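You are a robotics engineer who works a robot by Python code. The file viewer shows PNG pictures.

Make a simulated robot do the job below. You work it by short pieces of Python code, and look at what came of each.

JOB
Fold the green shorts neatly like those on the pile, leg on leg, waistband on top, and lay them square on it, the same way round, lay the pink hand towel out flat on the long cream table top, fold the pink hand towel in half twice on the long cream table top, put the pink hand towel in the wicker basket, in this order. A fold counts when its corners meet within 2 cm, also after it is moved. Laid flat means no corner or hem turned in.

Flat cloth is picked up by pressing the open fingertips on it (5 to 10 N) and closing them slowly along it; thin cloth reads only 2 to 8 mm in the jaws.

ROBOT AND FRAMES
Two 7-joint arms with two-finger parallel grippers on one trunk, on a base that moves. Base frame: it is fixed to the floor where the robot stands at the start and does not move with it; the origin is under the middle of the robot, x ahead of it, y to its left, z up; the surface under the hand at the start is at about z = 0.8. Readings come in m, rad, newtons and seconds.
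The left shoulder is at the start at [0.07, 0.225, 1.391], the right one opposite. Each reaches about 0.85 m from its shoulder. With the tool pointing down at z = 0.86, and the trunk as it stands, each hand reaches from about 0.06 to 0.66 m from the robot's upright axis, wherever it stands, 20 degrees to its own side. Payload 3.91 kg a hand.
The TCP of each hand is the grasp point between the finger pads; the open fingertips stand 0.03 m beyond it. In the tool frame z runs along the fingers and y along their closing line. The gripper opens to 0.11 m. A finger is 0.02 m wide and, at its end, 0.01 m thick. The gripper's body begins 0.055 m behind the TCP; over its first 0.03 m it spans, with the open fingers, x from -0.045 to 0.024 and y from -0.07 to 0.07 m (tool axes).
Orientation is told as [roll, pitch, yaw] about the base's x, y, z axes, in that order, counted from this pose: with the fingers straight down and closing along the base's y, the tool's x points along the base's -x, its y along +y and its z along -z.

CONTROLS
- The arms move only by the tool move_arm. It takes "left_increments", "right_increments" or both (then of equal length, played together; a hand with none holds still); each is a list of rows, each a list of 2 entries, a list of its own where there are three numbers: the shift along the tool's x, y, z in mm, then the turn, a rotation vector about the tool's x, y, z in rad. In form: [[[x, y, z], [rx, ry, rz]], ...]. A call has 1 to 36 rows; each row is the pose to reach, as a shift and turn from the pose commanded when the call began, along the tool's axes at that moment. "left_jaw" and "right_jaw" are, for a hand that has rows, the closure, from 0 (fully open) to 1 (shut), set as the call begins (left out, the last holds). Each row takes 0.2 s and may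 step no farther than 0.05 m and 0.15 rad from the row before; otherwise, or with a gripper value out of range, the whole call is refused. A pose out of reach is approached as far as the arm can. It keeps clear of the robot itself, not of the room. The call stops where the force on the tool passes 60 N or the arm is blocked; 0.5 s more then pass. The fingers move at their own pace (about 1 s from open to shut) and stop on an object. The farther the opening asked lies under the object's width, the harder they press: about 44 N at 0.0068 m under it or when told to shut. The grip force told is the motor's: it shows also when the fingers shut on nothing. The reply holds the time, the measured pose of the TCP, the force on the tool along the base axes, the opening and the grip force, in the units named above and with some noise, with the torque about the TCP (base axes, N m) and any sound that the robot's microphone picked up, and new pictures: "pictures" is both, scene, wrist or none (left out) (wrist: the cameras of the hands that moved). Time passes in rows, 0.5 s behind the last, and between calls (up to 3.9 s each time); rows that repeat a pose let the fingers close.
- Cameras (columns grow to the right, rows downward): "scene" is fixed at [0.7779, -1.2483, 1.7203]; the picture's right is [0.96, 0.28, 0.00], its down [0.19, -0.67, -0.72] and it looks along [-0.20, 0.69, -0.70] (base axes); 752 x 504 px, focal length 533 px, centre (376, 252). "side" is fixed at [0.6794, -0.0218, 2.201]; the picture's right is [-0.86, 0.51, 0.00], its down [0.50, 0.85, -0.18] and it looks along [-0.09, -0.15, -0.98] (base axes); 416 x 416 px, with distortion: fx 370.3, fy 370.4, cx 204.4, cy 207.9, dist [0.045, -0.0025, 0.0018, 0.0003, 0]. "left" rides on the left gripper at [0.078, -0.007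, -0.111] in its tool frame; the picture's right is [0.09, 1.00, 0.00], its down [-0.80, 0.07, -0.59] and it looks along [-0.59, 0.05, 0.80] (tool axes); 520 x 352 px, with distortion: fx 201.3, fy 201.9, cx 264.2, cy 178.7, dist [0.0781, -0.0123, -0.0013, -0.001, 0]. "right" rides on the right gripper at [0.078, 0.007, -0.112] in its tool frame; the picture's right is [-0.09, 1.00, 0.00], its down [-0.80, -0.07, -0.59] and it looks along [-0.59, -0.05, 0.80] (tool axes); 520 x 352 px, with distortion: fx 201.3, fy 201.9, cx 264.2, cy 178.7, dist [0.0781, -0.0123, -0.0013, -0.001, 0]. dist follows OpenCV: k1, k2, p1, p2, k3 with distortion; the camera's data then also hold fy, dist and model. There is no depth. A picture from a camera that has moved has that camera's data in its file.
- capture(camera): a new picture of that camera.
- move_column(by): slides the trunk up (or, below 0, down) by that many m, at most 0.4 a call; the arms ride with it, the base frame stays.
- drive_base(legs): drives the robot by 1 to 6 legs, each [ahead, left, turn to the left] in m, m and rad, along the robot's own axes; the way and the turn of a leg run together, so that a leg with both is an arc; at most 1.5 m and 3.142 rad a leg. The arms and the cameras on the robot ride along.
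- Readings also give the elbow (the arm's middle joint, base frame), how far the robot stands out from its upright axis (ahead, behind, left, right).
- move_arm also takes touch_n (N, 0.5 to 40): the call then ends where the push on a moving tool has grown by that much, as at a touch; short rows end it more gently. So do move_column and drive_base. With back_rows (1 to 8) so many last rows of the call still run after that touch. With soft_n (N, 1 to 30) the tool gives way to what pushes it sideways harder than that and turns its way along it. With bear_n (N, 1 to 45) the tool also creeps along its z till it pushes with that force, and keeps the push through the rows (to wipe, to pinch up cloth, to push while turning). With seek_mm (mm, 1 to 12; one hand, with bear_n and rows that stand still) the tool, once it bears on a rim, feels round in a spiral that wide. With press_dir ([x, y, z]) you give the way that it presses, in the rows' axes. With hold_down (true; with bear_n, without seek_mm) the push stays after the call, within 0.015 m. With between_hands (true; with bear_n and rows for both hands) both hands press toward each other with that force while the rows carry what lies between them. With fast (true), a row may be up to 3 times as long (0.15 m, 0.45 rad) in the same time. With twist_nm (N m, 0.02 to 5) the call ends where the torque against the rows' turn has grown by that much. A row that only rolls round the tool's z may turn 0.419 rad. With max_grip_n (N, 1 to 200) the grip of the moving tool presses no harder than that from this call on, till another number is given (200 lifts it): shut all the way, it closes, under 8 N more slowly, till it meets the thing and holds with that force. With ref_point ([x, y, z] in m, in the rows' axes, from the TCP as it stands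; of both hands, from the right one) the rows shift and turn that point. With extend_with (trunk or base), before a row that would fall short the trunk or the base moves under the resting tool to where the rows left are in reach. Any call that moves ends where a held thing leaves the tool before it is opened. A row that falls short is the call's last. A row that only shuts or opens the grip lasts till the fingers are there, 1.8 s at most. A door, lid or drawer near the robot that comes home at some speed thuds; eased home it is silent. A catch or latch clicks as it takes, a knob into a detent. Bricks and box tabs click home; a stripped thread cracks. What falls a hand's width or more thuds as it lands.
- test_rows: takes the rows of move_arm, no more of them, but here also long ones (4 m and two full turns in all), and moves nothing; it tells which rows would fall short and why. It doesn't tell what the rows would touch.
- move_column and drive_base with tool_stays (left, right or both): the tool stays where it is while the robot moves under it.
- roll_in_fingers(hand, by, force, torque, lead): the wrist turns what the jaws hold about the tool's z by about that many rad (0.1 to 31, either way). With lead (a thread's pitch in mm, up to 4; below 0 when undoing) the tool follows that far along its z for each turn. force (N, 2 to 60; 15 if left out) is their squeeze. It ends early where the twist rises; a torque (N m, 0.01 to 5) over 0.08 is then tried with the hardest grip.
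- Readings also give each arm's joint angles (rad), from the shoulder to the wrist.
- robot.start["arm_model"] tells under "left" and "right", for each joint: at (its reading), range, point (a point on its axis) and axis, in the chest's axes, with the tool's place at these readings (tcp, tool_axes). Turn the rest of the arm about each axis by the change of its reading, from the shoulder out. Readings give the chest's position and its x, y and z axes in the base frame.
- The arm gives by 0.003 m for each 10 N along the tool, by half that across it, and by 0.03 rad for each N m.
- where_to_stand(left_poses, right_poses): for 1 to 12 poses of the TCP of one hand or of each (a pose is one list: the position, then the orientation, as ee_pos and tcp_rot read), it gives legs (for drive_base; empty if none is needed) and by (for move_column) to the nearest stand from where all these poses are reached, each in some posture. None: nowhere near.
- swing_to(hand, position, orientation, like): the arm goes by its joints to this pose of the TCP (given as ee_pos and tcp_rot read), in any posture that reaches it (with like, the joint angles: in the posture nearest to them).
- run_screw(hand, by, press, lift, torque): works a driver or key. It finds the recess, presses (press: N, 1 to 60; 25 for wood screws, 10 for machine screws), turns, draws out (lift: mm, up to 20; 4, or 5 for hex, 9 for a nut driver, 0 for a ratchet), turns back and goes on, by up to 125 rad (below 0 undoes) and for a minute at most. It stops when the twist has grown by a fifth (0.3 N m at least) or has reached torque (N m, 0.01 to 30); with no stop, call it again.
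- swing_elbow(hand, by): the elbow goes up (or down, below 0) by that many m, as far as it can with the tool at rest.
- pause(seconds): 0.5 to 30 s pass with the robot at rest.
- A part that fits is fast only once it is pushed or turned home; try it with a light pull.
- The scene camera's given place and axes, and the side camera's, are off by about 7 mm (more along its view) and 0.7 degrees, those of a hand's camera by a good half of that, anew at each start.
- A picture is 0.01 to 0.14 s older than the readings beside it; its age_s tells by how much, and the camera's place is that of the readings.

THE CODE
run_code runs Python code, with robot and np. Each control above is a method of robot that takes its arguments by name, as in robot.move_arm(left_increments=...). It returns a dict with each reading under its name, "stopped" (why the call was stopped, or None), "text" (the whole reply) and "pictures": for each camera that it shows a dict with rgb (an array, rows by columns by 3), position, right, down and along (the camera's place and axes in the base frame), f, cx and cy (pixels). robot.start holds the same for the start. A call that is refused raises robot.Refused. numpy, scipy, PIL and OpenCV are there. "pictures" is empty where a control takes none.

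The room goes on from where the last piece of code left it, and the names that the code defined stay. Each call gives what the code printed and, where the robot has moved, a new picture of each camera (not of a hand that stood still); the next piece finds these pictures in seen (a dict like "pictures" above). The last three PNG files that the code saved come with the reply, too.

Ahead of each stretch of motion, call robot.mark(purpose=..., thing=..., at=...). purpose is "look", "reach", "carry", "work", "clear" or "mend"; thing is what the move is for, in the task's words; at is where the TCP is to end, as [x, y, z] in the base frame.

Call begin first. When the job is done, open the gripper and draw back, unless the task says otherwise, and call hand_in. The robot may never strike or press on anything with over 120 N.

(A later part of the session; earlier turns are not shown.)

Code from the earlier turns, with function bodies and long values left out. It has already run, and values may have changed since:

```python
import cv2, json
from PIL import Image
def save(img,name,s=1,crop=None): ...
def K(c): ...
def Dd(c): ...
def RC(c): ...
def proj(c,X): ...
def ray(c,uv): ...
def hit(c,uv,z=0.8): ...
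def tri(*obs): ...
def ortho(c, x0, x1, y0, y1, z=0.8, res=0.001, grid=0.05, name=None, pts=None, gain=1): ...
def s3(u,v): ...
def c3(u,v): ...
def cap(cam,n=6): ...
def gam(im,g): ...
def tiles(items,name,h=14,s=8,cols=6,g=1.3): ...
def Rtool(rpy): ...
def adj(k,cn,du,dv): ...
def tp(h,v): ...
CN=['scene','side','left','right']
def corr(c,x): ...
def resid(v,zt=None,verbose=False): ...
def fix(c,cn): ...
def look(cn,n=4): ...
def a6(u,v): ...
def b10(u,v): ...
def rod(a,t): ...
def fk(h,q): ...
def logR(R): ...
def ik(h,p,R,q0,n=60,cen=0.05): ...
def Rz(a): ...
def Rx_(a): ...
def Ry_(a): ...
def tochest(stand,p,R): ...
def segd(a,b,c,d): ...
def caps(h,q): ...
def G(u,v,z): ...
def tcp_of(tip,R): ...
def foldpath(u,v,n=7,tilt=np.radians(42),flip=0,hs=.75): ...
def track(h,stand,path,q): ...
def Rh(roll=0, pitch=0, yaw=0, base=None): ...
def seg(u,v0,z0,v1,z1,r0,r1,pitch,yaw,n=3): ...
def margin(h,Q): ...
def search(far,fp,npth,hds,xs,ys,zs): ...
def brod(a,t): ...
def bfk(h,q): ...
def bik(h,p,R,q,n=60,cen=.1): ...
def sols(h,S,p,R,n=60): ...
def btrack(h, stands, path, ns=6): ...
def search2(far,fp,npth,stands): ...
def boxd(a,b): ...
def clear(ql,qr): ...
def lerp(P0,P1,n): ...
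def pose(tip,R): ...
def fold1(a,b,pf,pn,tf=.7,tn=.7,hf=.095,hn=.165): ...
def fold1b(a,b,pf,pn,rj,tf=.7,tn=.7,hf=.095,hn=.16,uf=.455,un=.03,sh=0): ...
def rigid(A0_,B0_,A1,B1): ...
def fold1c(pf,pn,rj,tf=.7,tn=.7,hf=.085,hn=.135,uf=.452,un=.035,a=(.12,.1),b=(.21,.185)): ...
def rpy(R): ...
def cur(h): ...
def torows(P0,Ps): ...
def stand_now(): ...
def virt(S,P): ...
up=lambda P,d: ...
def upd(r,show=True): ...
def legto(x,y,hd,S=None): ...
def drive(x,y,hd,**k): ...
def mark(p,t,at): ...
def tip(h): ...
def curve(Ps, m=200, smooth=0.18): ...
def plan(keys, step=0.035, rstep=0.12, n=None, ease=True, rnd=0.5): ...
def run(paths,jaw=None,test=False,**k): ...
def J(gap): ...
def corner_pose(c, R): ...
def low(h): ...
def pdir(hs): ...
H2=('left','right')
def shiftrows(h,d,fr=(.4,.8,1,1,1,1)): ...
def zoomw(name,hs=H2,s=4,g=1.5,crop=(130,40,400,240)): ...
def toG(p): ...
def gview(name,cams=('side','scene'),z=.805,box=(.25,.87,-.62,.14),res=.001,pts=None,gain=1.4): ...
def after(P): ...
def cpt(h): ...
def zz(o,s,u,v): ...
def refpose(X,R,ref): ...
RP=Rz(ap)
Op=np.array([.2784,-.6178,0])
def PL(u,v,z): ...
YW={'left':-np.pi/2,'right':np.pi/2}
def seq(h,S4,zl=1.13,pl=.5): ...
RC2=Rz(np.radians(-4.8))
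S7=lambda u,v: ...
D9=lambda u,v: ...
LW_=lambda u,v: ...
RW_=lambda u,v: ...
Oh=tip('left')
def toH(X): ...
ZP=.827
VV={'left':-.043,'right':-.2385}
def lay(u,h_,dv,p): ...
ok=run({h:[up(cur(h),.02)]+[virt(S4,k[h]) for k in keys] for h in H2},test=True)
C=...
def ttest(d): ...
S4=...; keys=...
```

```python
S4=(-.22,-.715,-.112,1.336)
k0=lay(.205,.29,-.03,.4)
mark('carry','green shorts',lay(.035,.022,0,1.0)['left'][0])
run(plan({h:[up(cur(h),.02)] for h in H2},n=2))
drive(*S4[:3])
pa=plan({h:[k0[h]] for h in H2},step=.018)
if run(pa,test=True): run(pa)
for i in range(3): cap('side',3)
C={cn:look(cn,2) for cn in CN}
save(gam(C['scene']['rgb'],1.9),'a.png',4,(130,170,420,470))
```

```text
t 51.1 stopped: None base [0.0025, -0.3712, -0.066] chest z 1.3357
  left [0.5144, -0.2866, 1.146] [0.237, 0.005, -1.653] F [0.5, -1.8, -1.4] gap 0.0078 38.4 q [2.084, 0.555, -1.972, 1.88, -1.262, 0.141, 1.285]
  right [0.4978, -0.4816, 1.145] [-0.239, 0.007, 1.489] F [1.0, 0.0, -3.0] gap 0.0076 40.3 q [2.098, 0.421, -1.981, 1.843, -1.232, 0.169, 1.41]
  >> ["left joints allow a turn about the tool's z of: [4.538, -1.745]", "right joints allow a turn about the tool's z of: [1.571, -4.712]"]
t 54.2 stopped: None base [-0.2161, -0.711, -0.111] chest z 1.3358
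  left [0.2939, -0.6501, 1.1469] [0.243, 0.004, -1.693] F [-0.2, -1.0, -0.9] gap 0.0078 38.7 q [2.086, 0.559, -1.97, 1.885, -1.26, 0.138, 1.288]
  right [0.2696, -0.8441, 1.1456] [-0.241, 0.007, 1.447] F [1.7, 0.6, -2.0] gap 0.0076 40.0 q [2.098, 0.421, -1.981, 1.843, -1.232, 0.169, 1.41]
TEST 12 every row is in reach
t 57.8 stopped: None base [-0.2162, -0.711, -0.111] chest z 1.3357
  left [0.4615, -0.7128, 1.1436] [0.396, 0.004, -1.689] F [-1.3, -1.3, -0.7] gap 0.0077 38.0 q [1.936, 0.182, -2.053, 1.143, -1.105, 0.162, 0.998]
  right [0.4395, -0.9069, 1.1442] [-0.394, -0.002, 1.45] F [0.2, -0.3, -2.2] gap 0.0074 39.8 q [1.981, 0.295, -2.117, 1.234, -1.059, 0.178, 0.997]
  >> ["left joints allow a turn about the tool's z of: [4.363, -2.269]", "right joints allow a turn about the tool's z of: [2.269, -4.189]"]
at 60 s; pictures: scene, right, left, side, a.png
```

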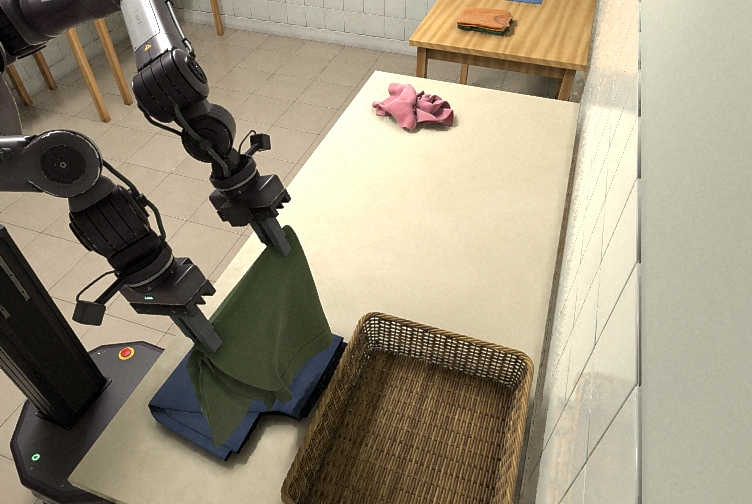

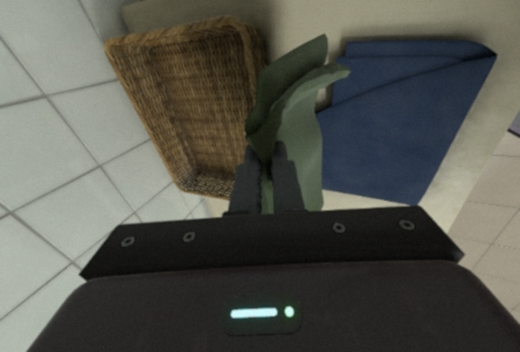

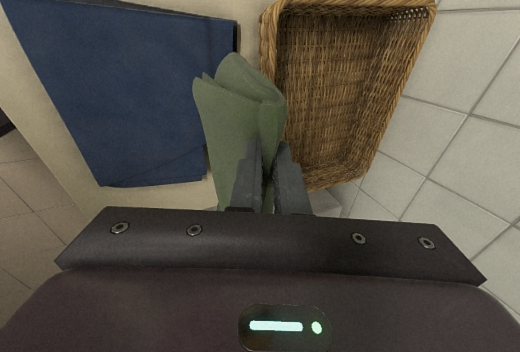

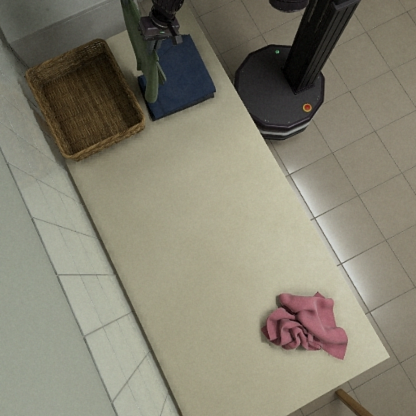

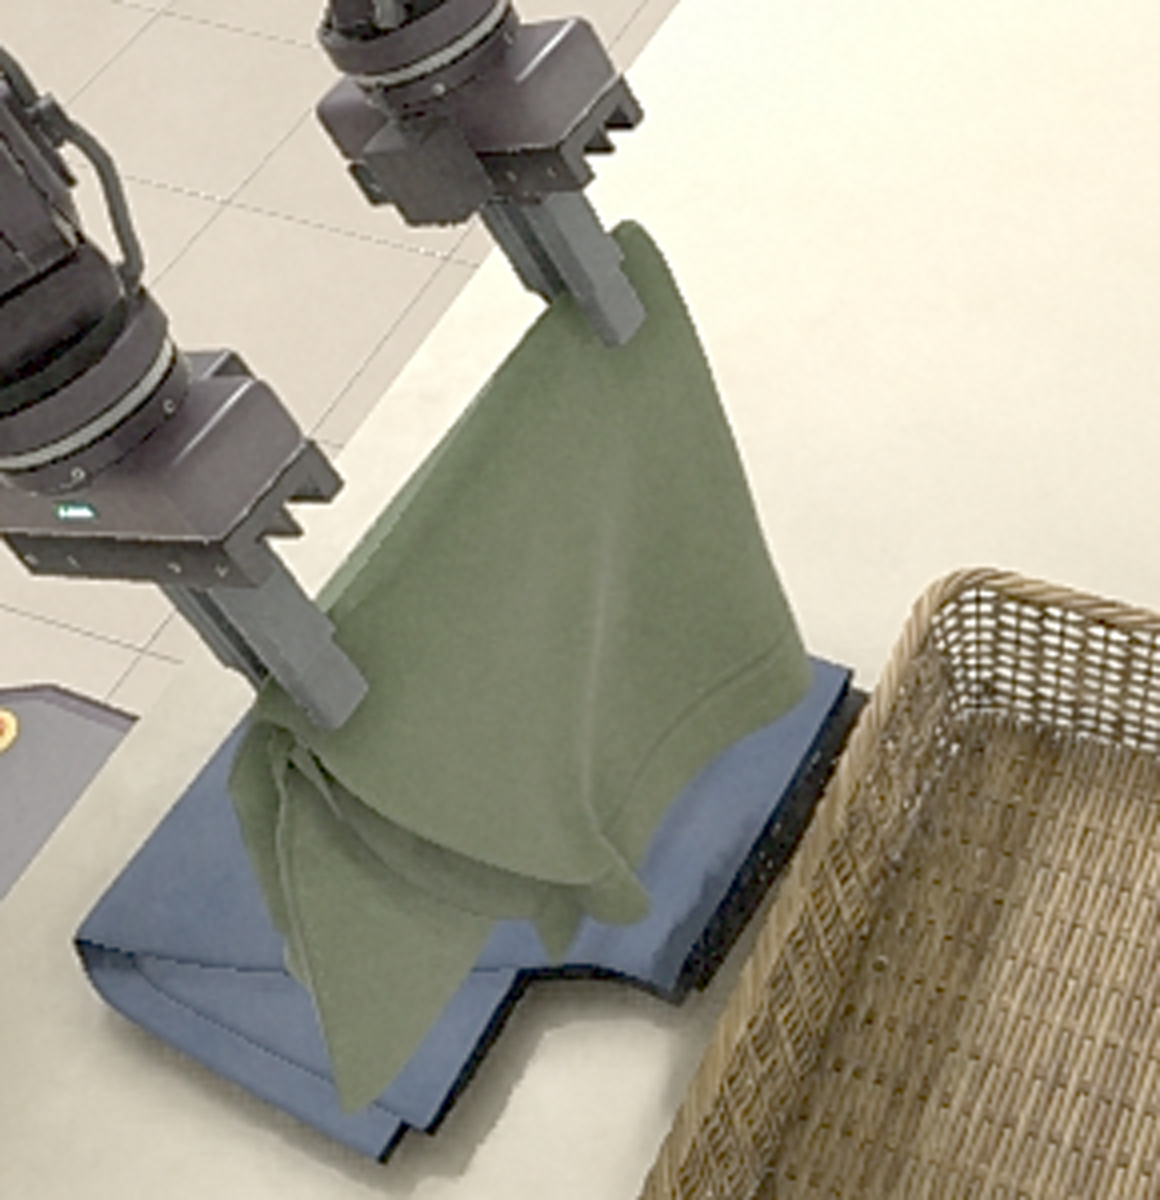

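```python
def toP(X): return RP.T@(np.array(X)-Op)-[0,0,ZP]
a=cv2.resize(gam(C['right']['rgb'],2)[10:230,200:400],None,fx=4,fy=4,interpolation=cv2.INTER_CUBIC);b=cv2.resize(gam(C['left']['rgb'],2)[0:220,150:350],None,fx=4,fy=4,interpolation=cv2.INTER_CUBIC)
Image.fromarray(np.hstack([b,a])).save('b.png')
S4_=lambda u,v:zz((130,170),4,u,v)
print('tips',[toP(tip(h)) for h in H2])
for n,o in [('R leg outer',[('scene',S4_(348,1110)),('right',(326,34))]),
            ('L leg tip',[('scene',S4_(287,965)),('right',(351,71))]),
            ('waist fold',[('scene',S4_(810,690)),('left',(245,57))]),
            ('pile waist L',[('scene',(342.5,337)),('left',(233,21))]),
            ]:
    X,e=tri(*[(C[c],uv) for c,uv in o]);print(n,toP(X),e)
for z in(.87,.885,.9): print(z,[toP(hit(C['scene'],S4_(*uv),z)) for uv in [(905,625),(780,860),(660,1150)]],toP(hit(C['left'],(260,30),z)))
```

```text
tips [array([ 0.2049, -0.0718,  0.2889]), array([ 0.2066, -0.2672,  0.2895])]
R leg outer [ 0.2028 -0.3231  0.0908] [array([-2.1,  1.8]), array([-1.6,  3.8])]
L leg tip [ 0.1635 -0.2909  0.1252] [array([-0.5,  0.5]), array([-0.4,  0.9])]
waist fold [ 0.2673 -0.0423  0.0461] [array([ 1.1, -0.5]), array([-1.1,  1.1])]
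pile waist L [0.2633 0.0016 0.0028] [array([-0.4,  0.1]), array([ 0.3, -0.4])]
0.87 [array([0.2906, 0.011 , 0.043 ]), array([ 0.2931, -0.1308,  0.043 ]), array([ 0.3084, -0.2693,  0.043 ])] [ 0.2937 -0.0057  0.043 ]
0.885 [array([0.2956, 0.0008, 0.058 ]), array([ 0.298 , -0.1385,  0.058 ]), array([ 0.3131, -0.2746,  0.058 ])] [ 0.2877 -0.0055  0.058 ]
0.9 [array([ 0.3006, -0.0094,  0.073 ]), array([ 0.303 , -0.1463,  0.073 ]), array([ 0.3177, -0.2798,  0.073 ])] [ 0.2816 -0.0053  0.073 ]
at 60 s; pictures: b.png
```

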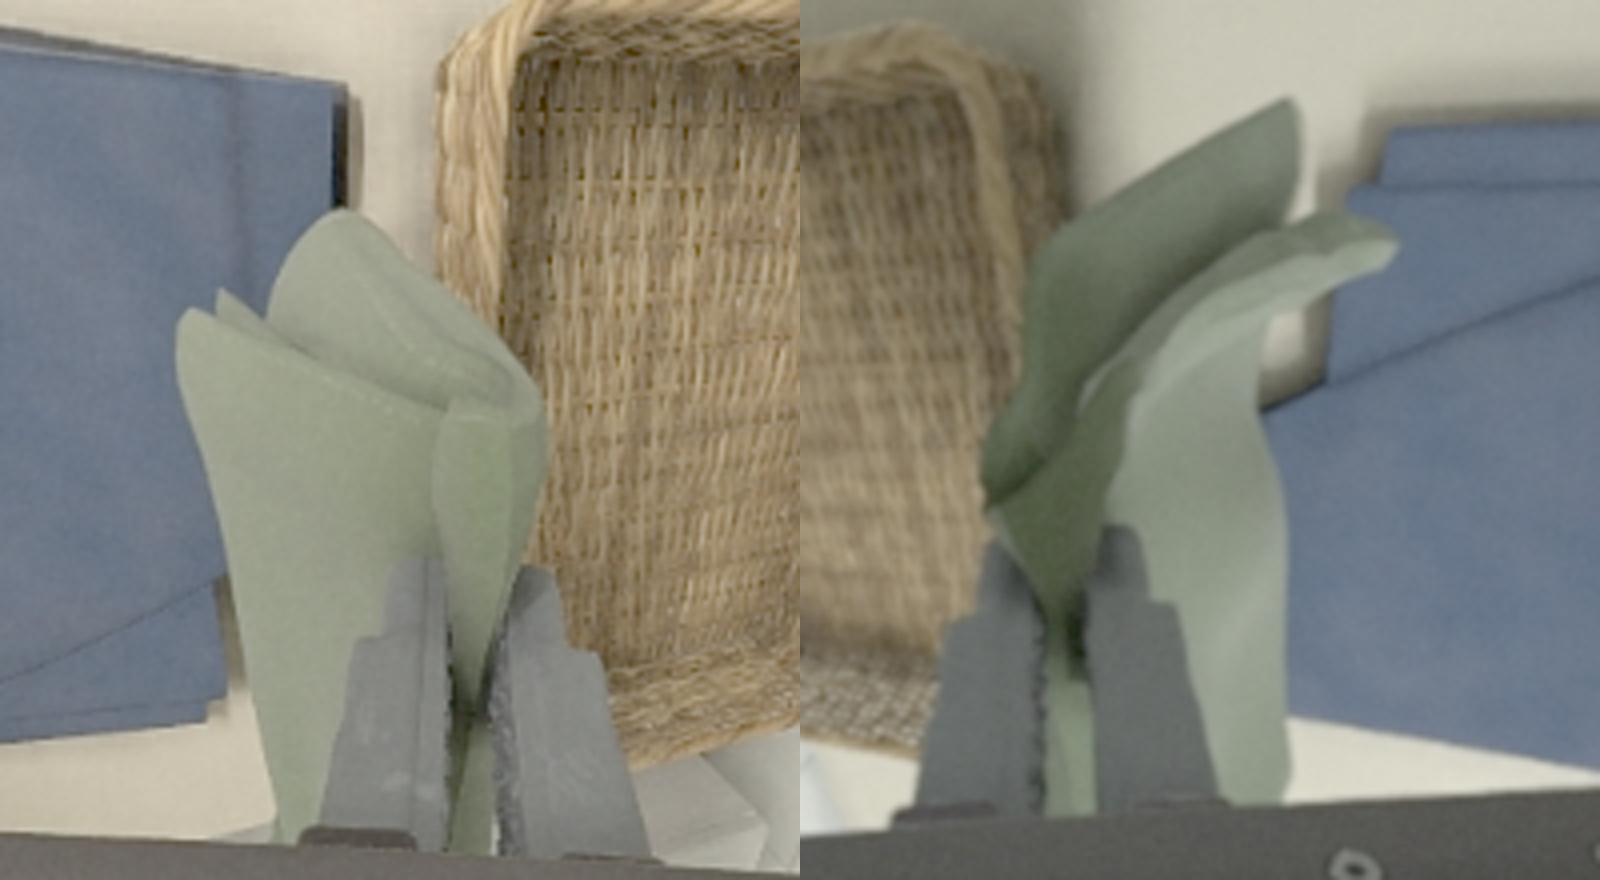

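```python
ks=[lay(.232,.245,-.03,.42),lay(.252,.20,-.03,.46),lay(.256,.168,-.03,.5)]
pa=plan({h:[k[h] for k in ks] for h in H2},step=.018)
if run(pa,test=True): run(pa)
def prof(name='b.png'):
    global C
    C={cn:look(cn,2) for cn in CN}
    a=cv2.resize(gam(C['right']['rgb'],2)[0:230,130:400],None,fx=3,fy=3,interpolation=cv2.INTER_CUBIC);b=cv2.resize(gam(C['left']['rgb'],2)[0:230,130:400],None,fx=3,fy=3,interpolation=cv2.INTER_CUBIC)
    Image.fromarray(np.hstack([b,a])).save(name)
prof();save(gam(C['scene']['rgb'],1.9),'a.png',5,(130,260,400,480))
```

```text
TEST 10 every row is in reach
t 62.5 stopped: None base [-0.2162, -0.711, -0.111] chest z 1.335
  left [0.5094, -0.7204, 1.0216] [0.504, -0.003, -1.697] F [-1.5, -1.9, 0.6] gap 0.0076 38.0 q [1.674, 0.072, -2.18, 0.897, -0.819, 0.04, 0.955]
  right [0.4853, -0.9144, 1.0217] [-0.501, 0.003, 1.452] F [0.8, 0.5, -0.6] gap 0.0067 37.2 q [1.712, 0.199, -2.213, 1.011, -0.791, 0.026, 0.953]
  >> ["left joints allow a turn about the tool's z of: [4.189, -4.887]", "right joints allow a turn about the tool's z of: [5.061, -4.189]"]
at 63 s; pictures: scene, right, left, side, b.png, a.png
```

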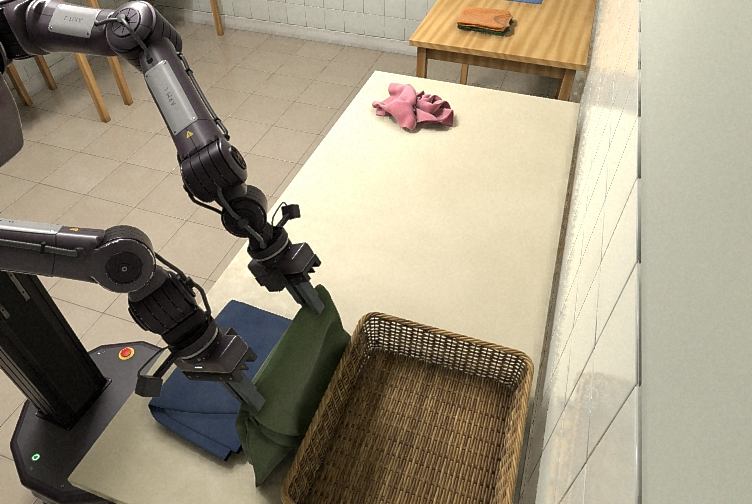

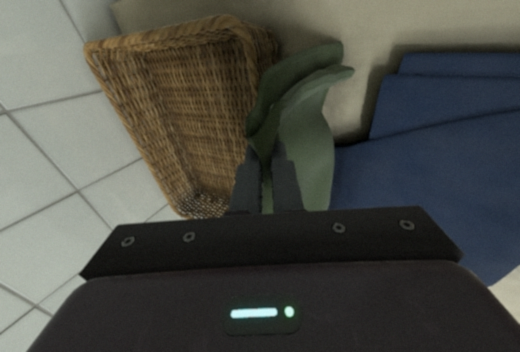

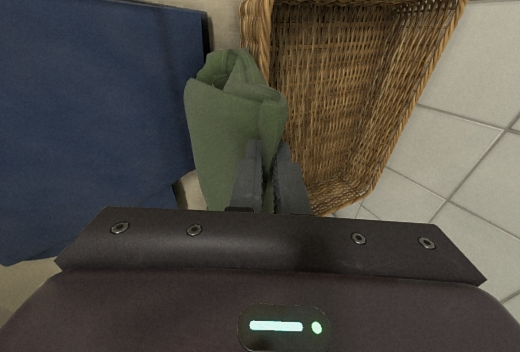

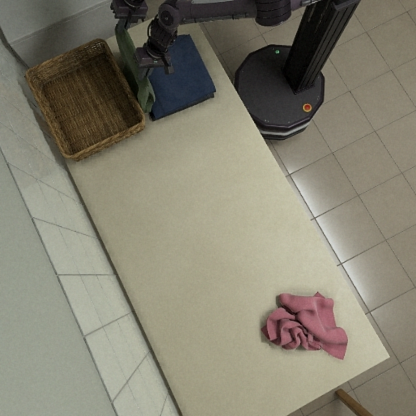

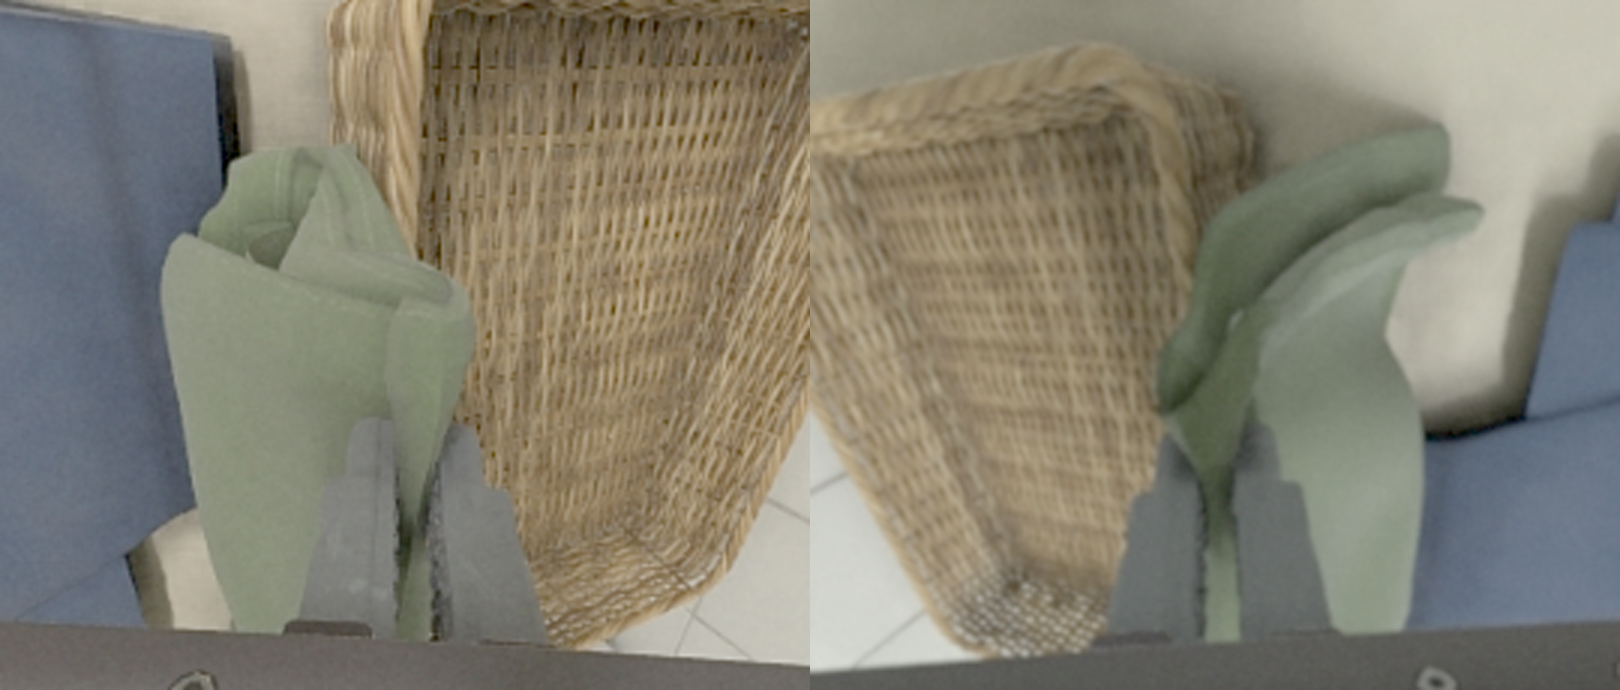

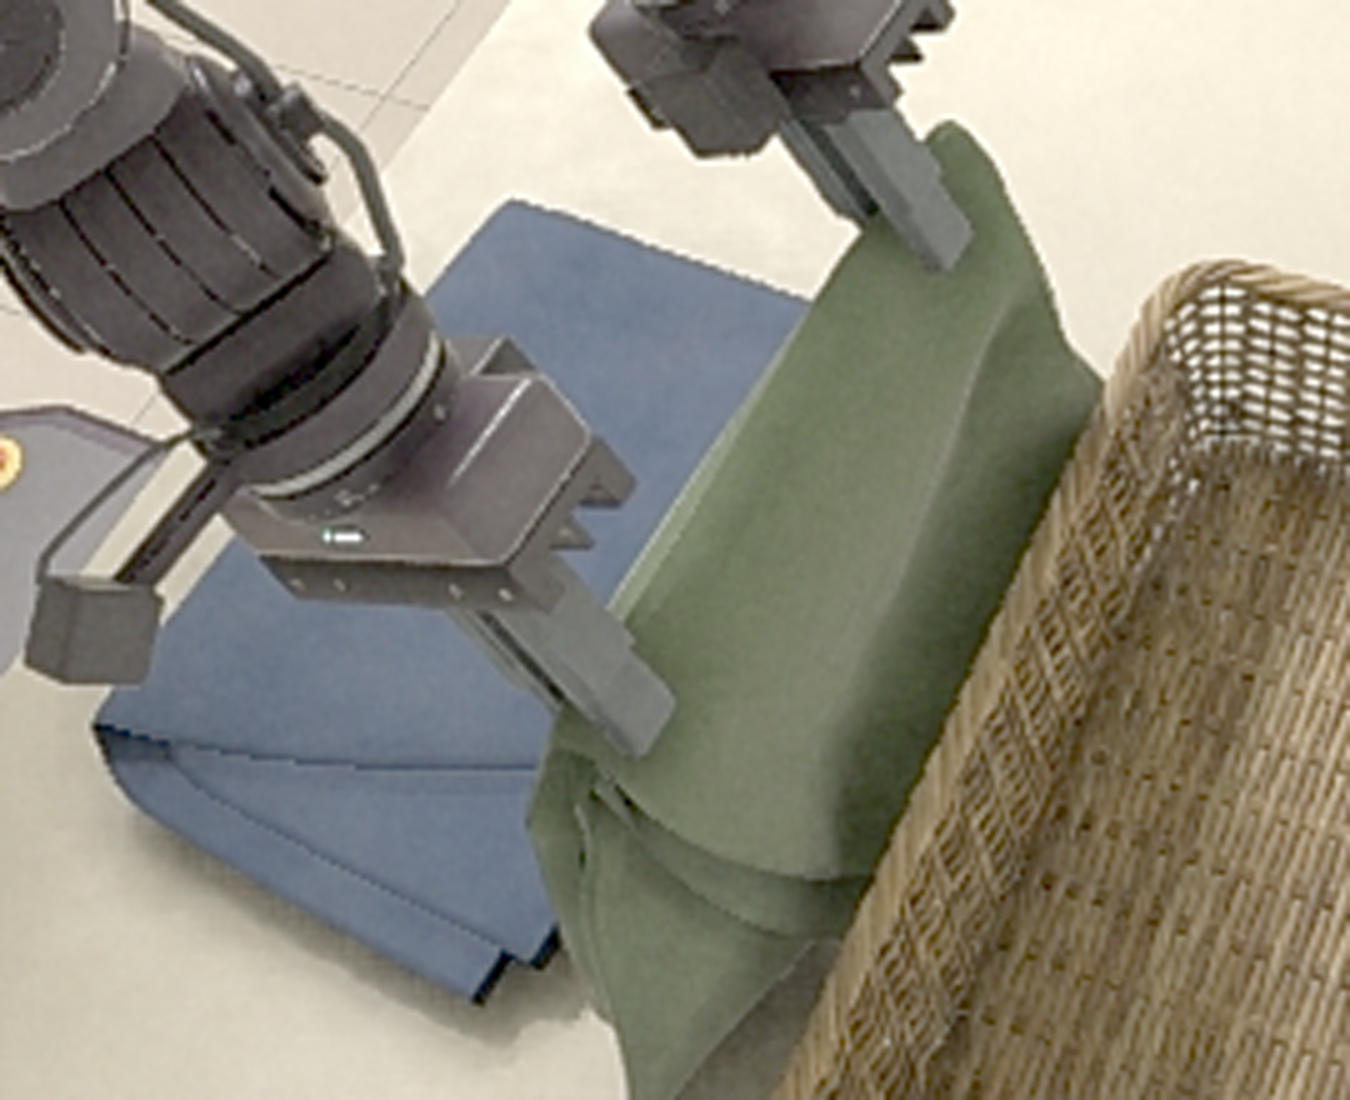

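```python
C={cn:look(cn,6) for cn in CN}
save(gam(C['left']['rgb'],2),'a.png',9,(170,20,300,140))
save(gam(C['side']['rgb'],2),'b.png',12,(105,15,195,130))
for uv in [(207,55),(230,49),(247,49),(197,75),(190,78),(213,83)]:
    print(uv,[toP(hit(C['left'],uv,z)).round(3) for z in(.80,.827,.85)])
```

```text
(207, 55) [array([ 0.274, -0.039, -0.027]), array([ 0.266, -0.036,  0.   ]), array([ 0.26 , -0.033,  0.023])]
(230, 49) [array([ 0.306, -0.031, -0.027]), array([ 0.295, -0.029,  0.   ]), array([ 0.286, -0.027,  0.023])]
(247, 49) [array([ 0.331, -0.03 , -0.027]), array([ 0.318, -0.028,  0.   ]), array([ 0.307, -0.026,  0.023])]
(197, 75) [array([ 0.258, -0.062, -0.027]), array([ 0.252, -0.057,  0.   ]), array([ 0.246, -0.052,  0.023])]
(190, 78) [array([ 0.249, -0.066, -0.027]), array([ 0.243, -0.06 ,  0.   ]), array([ 0.238, -0.055,  0.023])]
(213, 83) [array([ 0.279, -0.072, -0.027]), array([ 0.271, -0.066,  0.   ]), array([ 0.264, -0.06 ,  0.023])]
at 63 s; pictures: a.png, b.png
```

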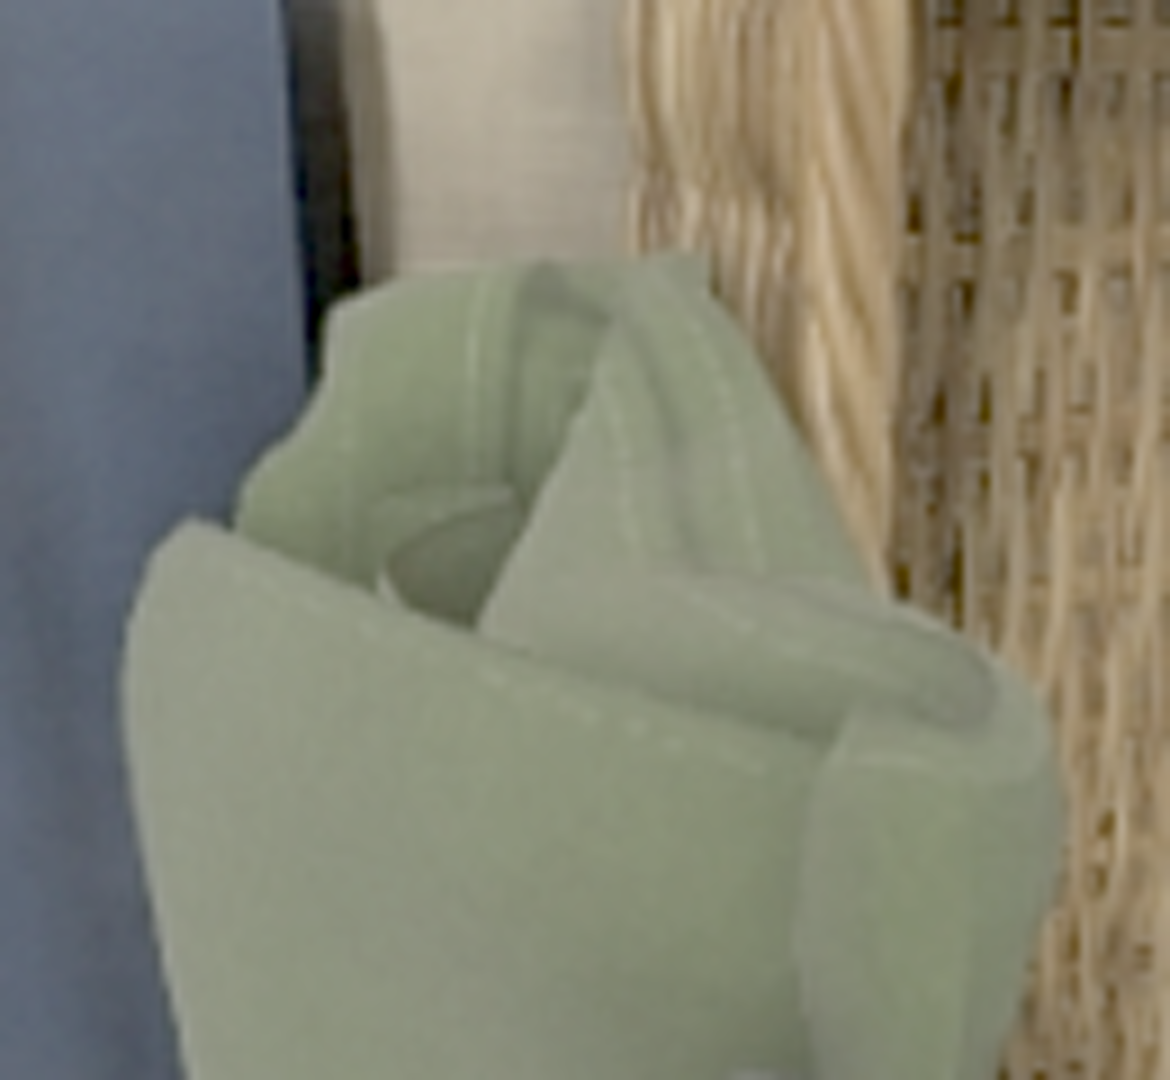

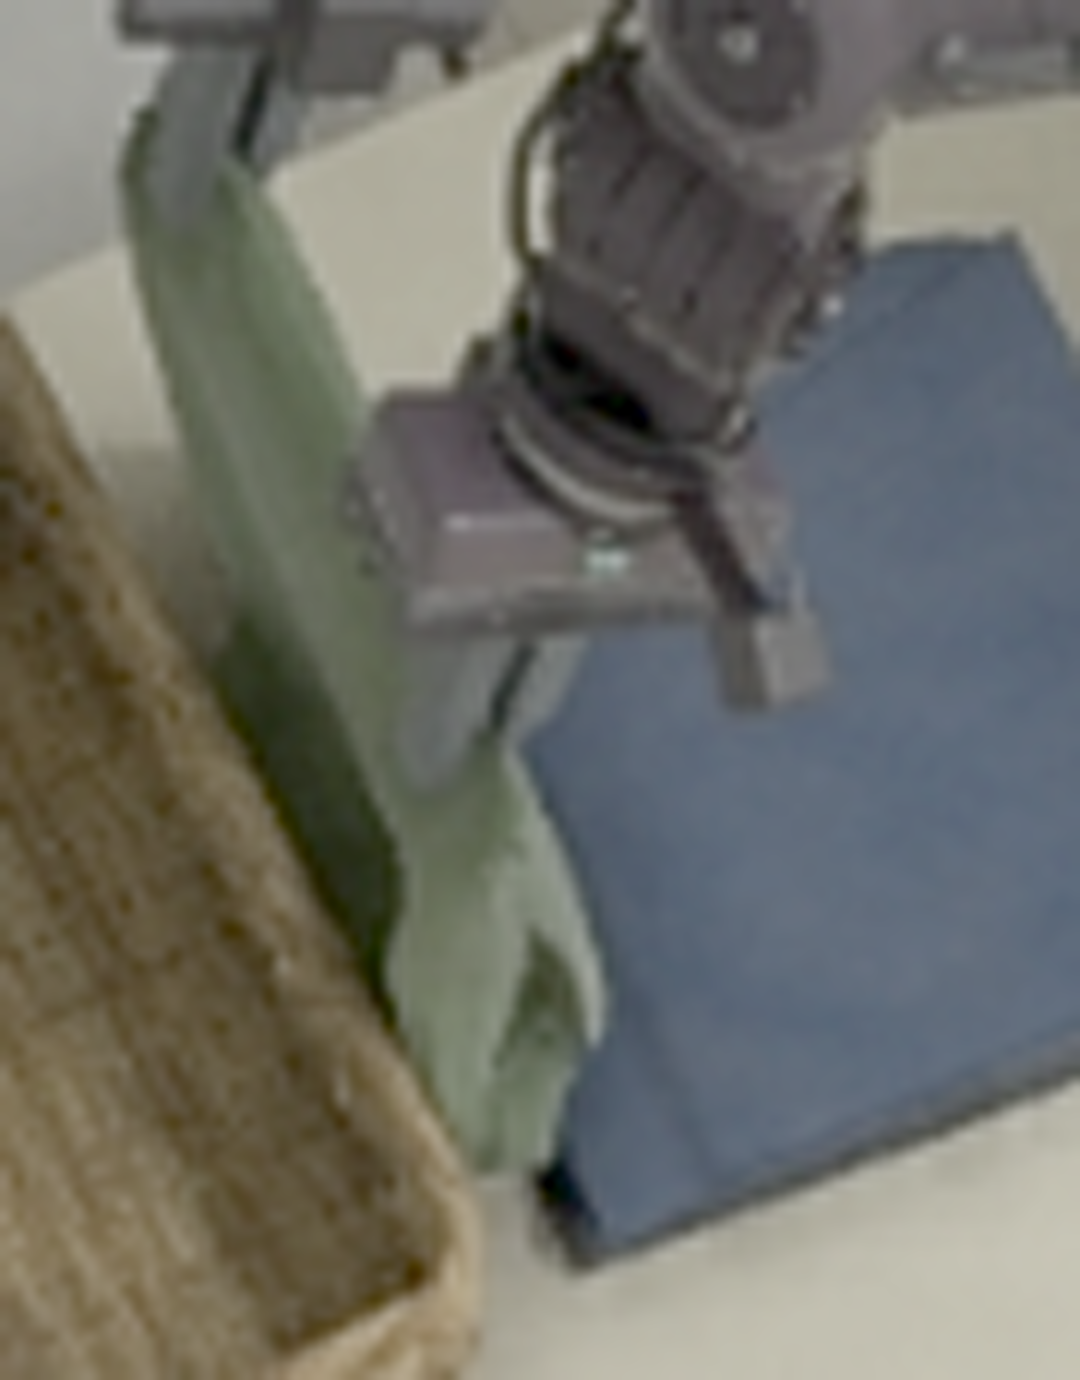

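```python
ks=[lay(.225,.25,-.03,.5),lay(.215,.30,-.03,.6),lay(.235,.345,-.03,.7),lay(.30,.345,-.03,.8)]
pa=plan({h:[k[h] for k in ks] for h in H2},step=.02)
if run(pa,test=True):
    mark('mend','green shorts',ks[-1]['left'][0]);run(pa)
    for i in range(3): cap('side',3)
    prof();save(gam(C['scene']['rgb'],1.9),'a.png',4,(170,200,470,500))
```

```text
TEST 15 every row is in reach
t 66.4 stopped: None base [-0.2162, -0.711, -0.111] chest z 1.3359
  left [0.5463, -0.7237, 1.1932] [0.794, 0.002, -1.697] F [-2.9, -1.3, 0.9] gap 0.0076 37.2 q [1.93, 0.176, -2.082, 1.077, -0.852, -0.122, 0.955]
  right [0.5217, -0.9184, 1.1936] [-0.805, -0.002, 1.449] F [0.4, 0.1, -1.5] gap 0.0066 36.3 q [1.993, 0.291, -2.171, 1.197, -0.792, -0.119, 0.988]
  >> ["left joints allow a turn about the tool's z of: [4.189, -5.061]", "right joints allow a turn about the tool's z of: [5.236, -4.189]"]
at 69 s; pictures: scene, right, left, side, b.png, a.png
```

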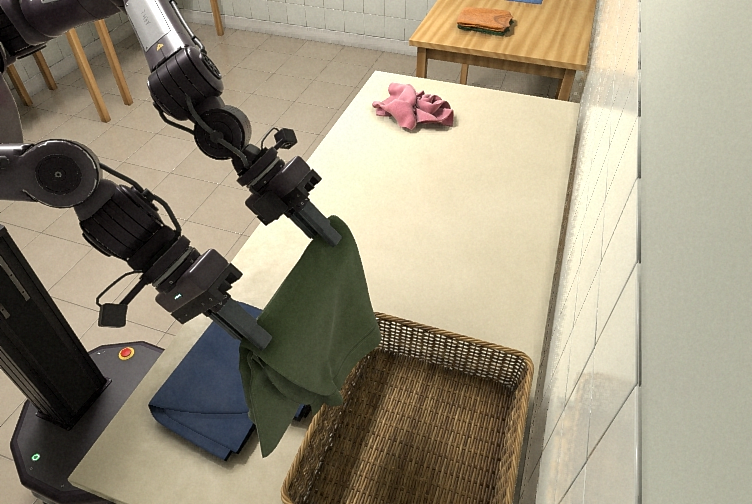

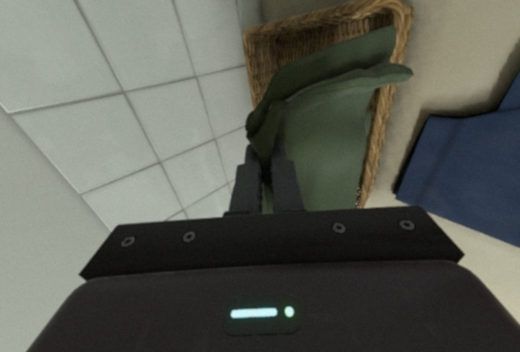

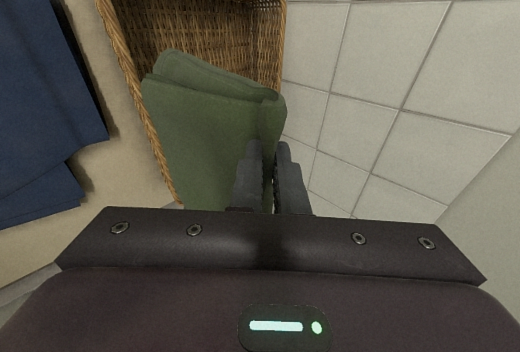

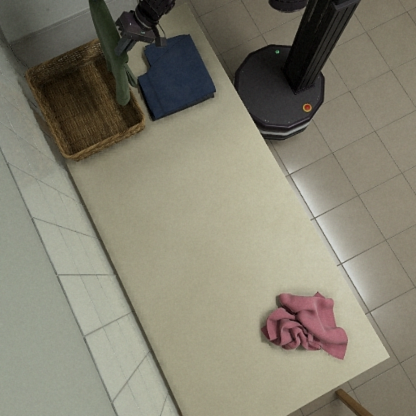

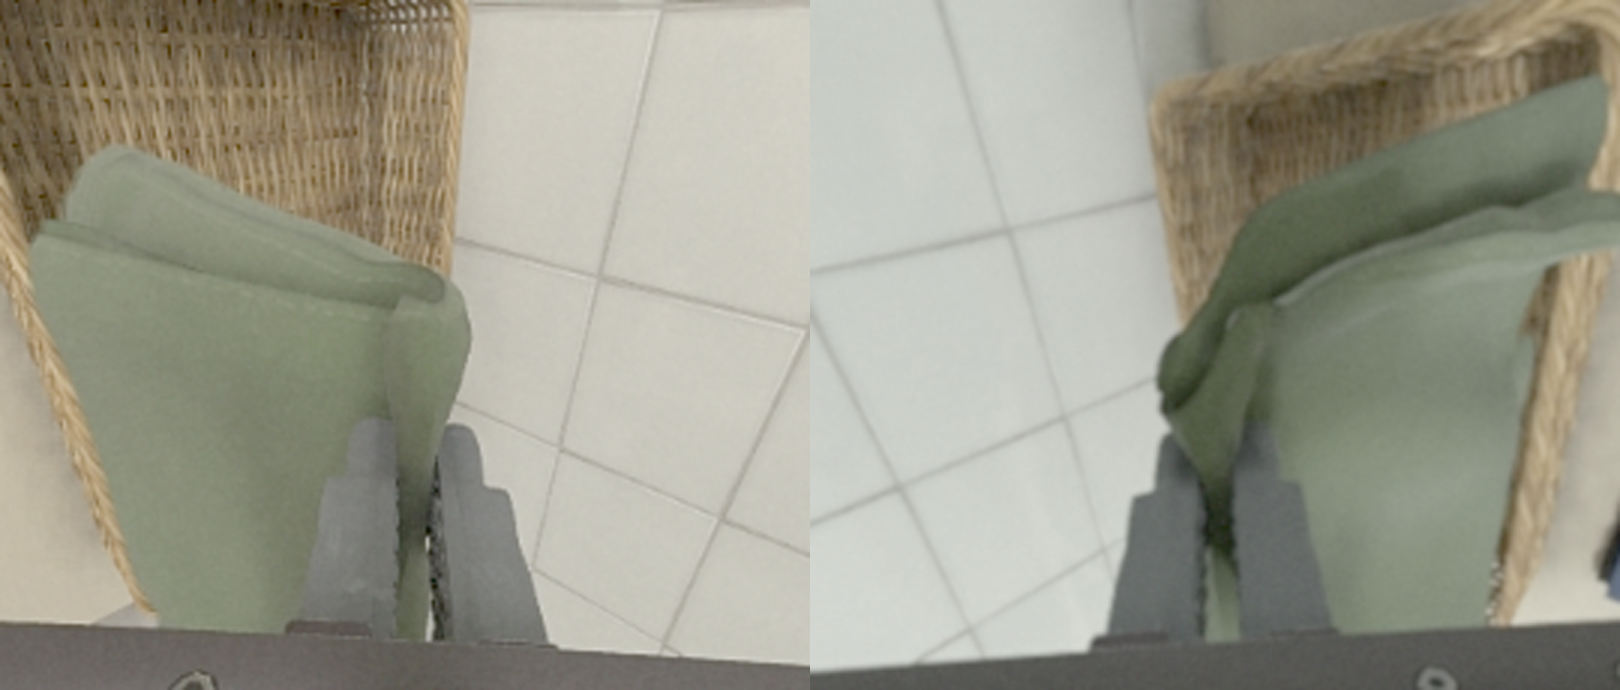

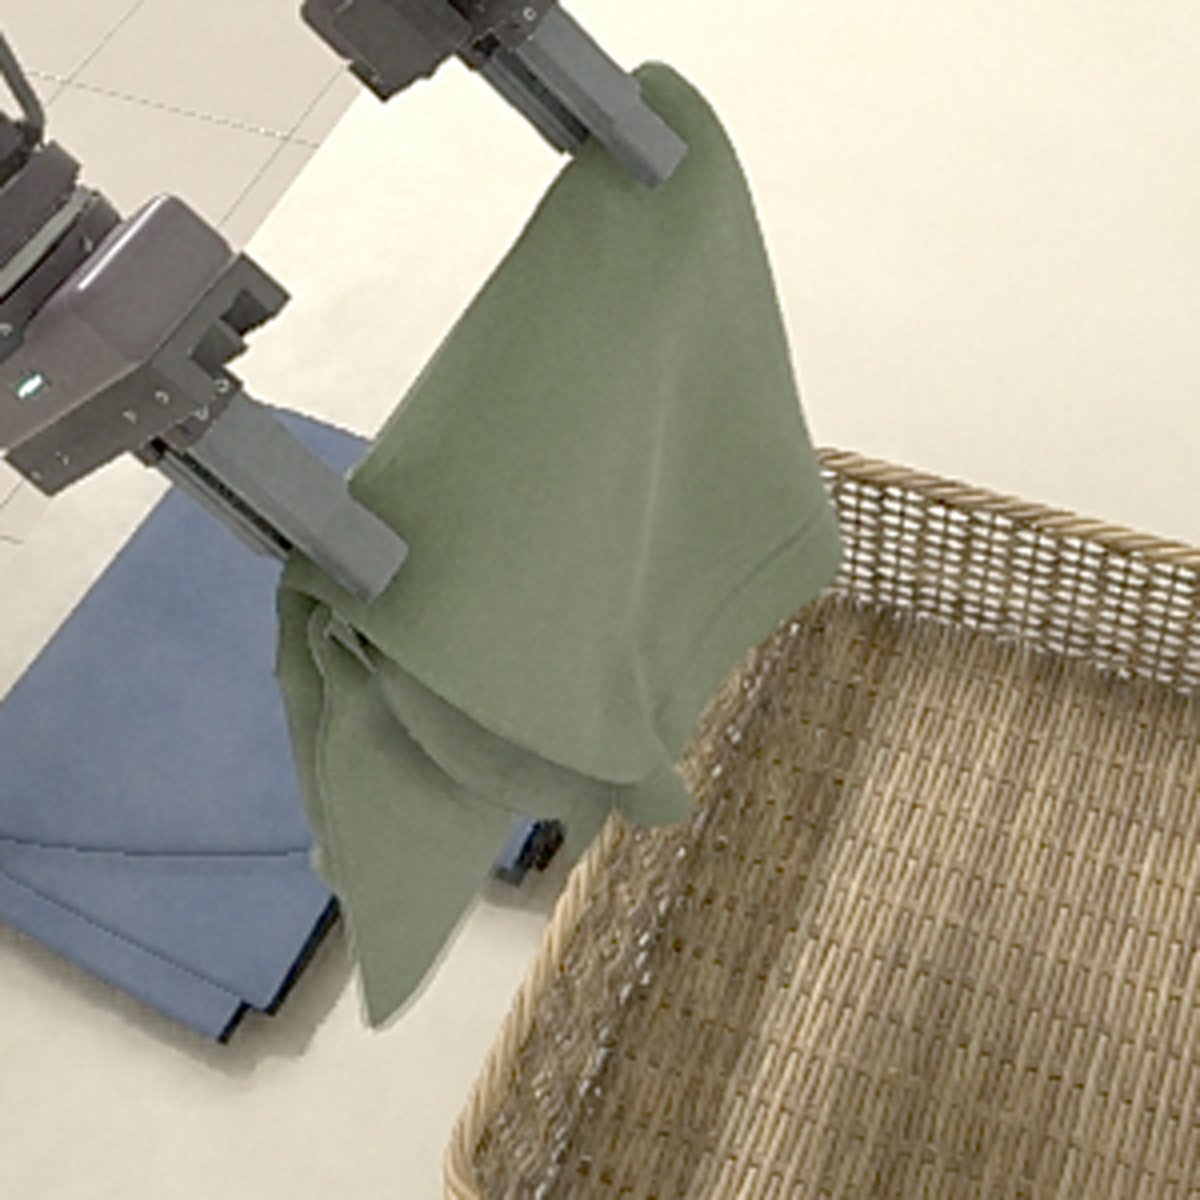

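```python
ks=[lay(.338,.34,-.03,.8),lay(.338,.282,-.03,.8),lay(.275,.258,-.03,.8),lay(.25,.21,-.03,.8),lay(.232,.168,-.03,.8)]
pa=plan({h:[k[h] for k in ks] for h in H2},step=.018,rnd=.35)
if run(pa,test=True):
    mark('carry','green shorts',lay(.035,.022,0,1.0)['left'][0]);run(pa)
    prof();save(gam(C['scene']['rgb'],1.9),'a.png',5,(130,260,400,490));save(gam(C['side']['rgb'],2),'c.png',10,(100,15,215,130))
```

```text
TEST 17 every row is in reach
t 72.5 stopped: None base [-0.2162, -0.711, -0.111] chest z 1.335
  left [0.4794, -0.7168, 1.0156] [0.801, -0.003, -1.688] F [-1.6, -2.3, 2.2] gap 0.0076 36.9 q [1.674, 0.257, -2.164, 1.316, -0.648, -0.48, 1.033]
  right [0.4542, -0.9097, 1.0155] [-0.801, -0.003, 1.447] F [1.2, -2.4, 1.2] gap 0.0066 36.5 q [1.682, 0.405, -2.164, 1.407, -0.607, -0.503, 0.963]
  >> ["left joints allow a turn about the tool's z of: [4.363, -4.712]", "right joints allow a turn about the tool's z of: [4.712, -4.189]"]
at 74 s; pictures: scene, right, left, side, b.png, a.png, c.png
```

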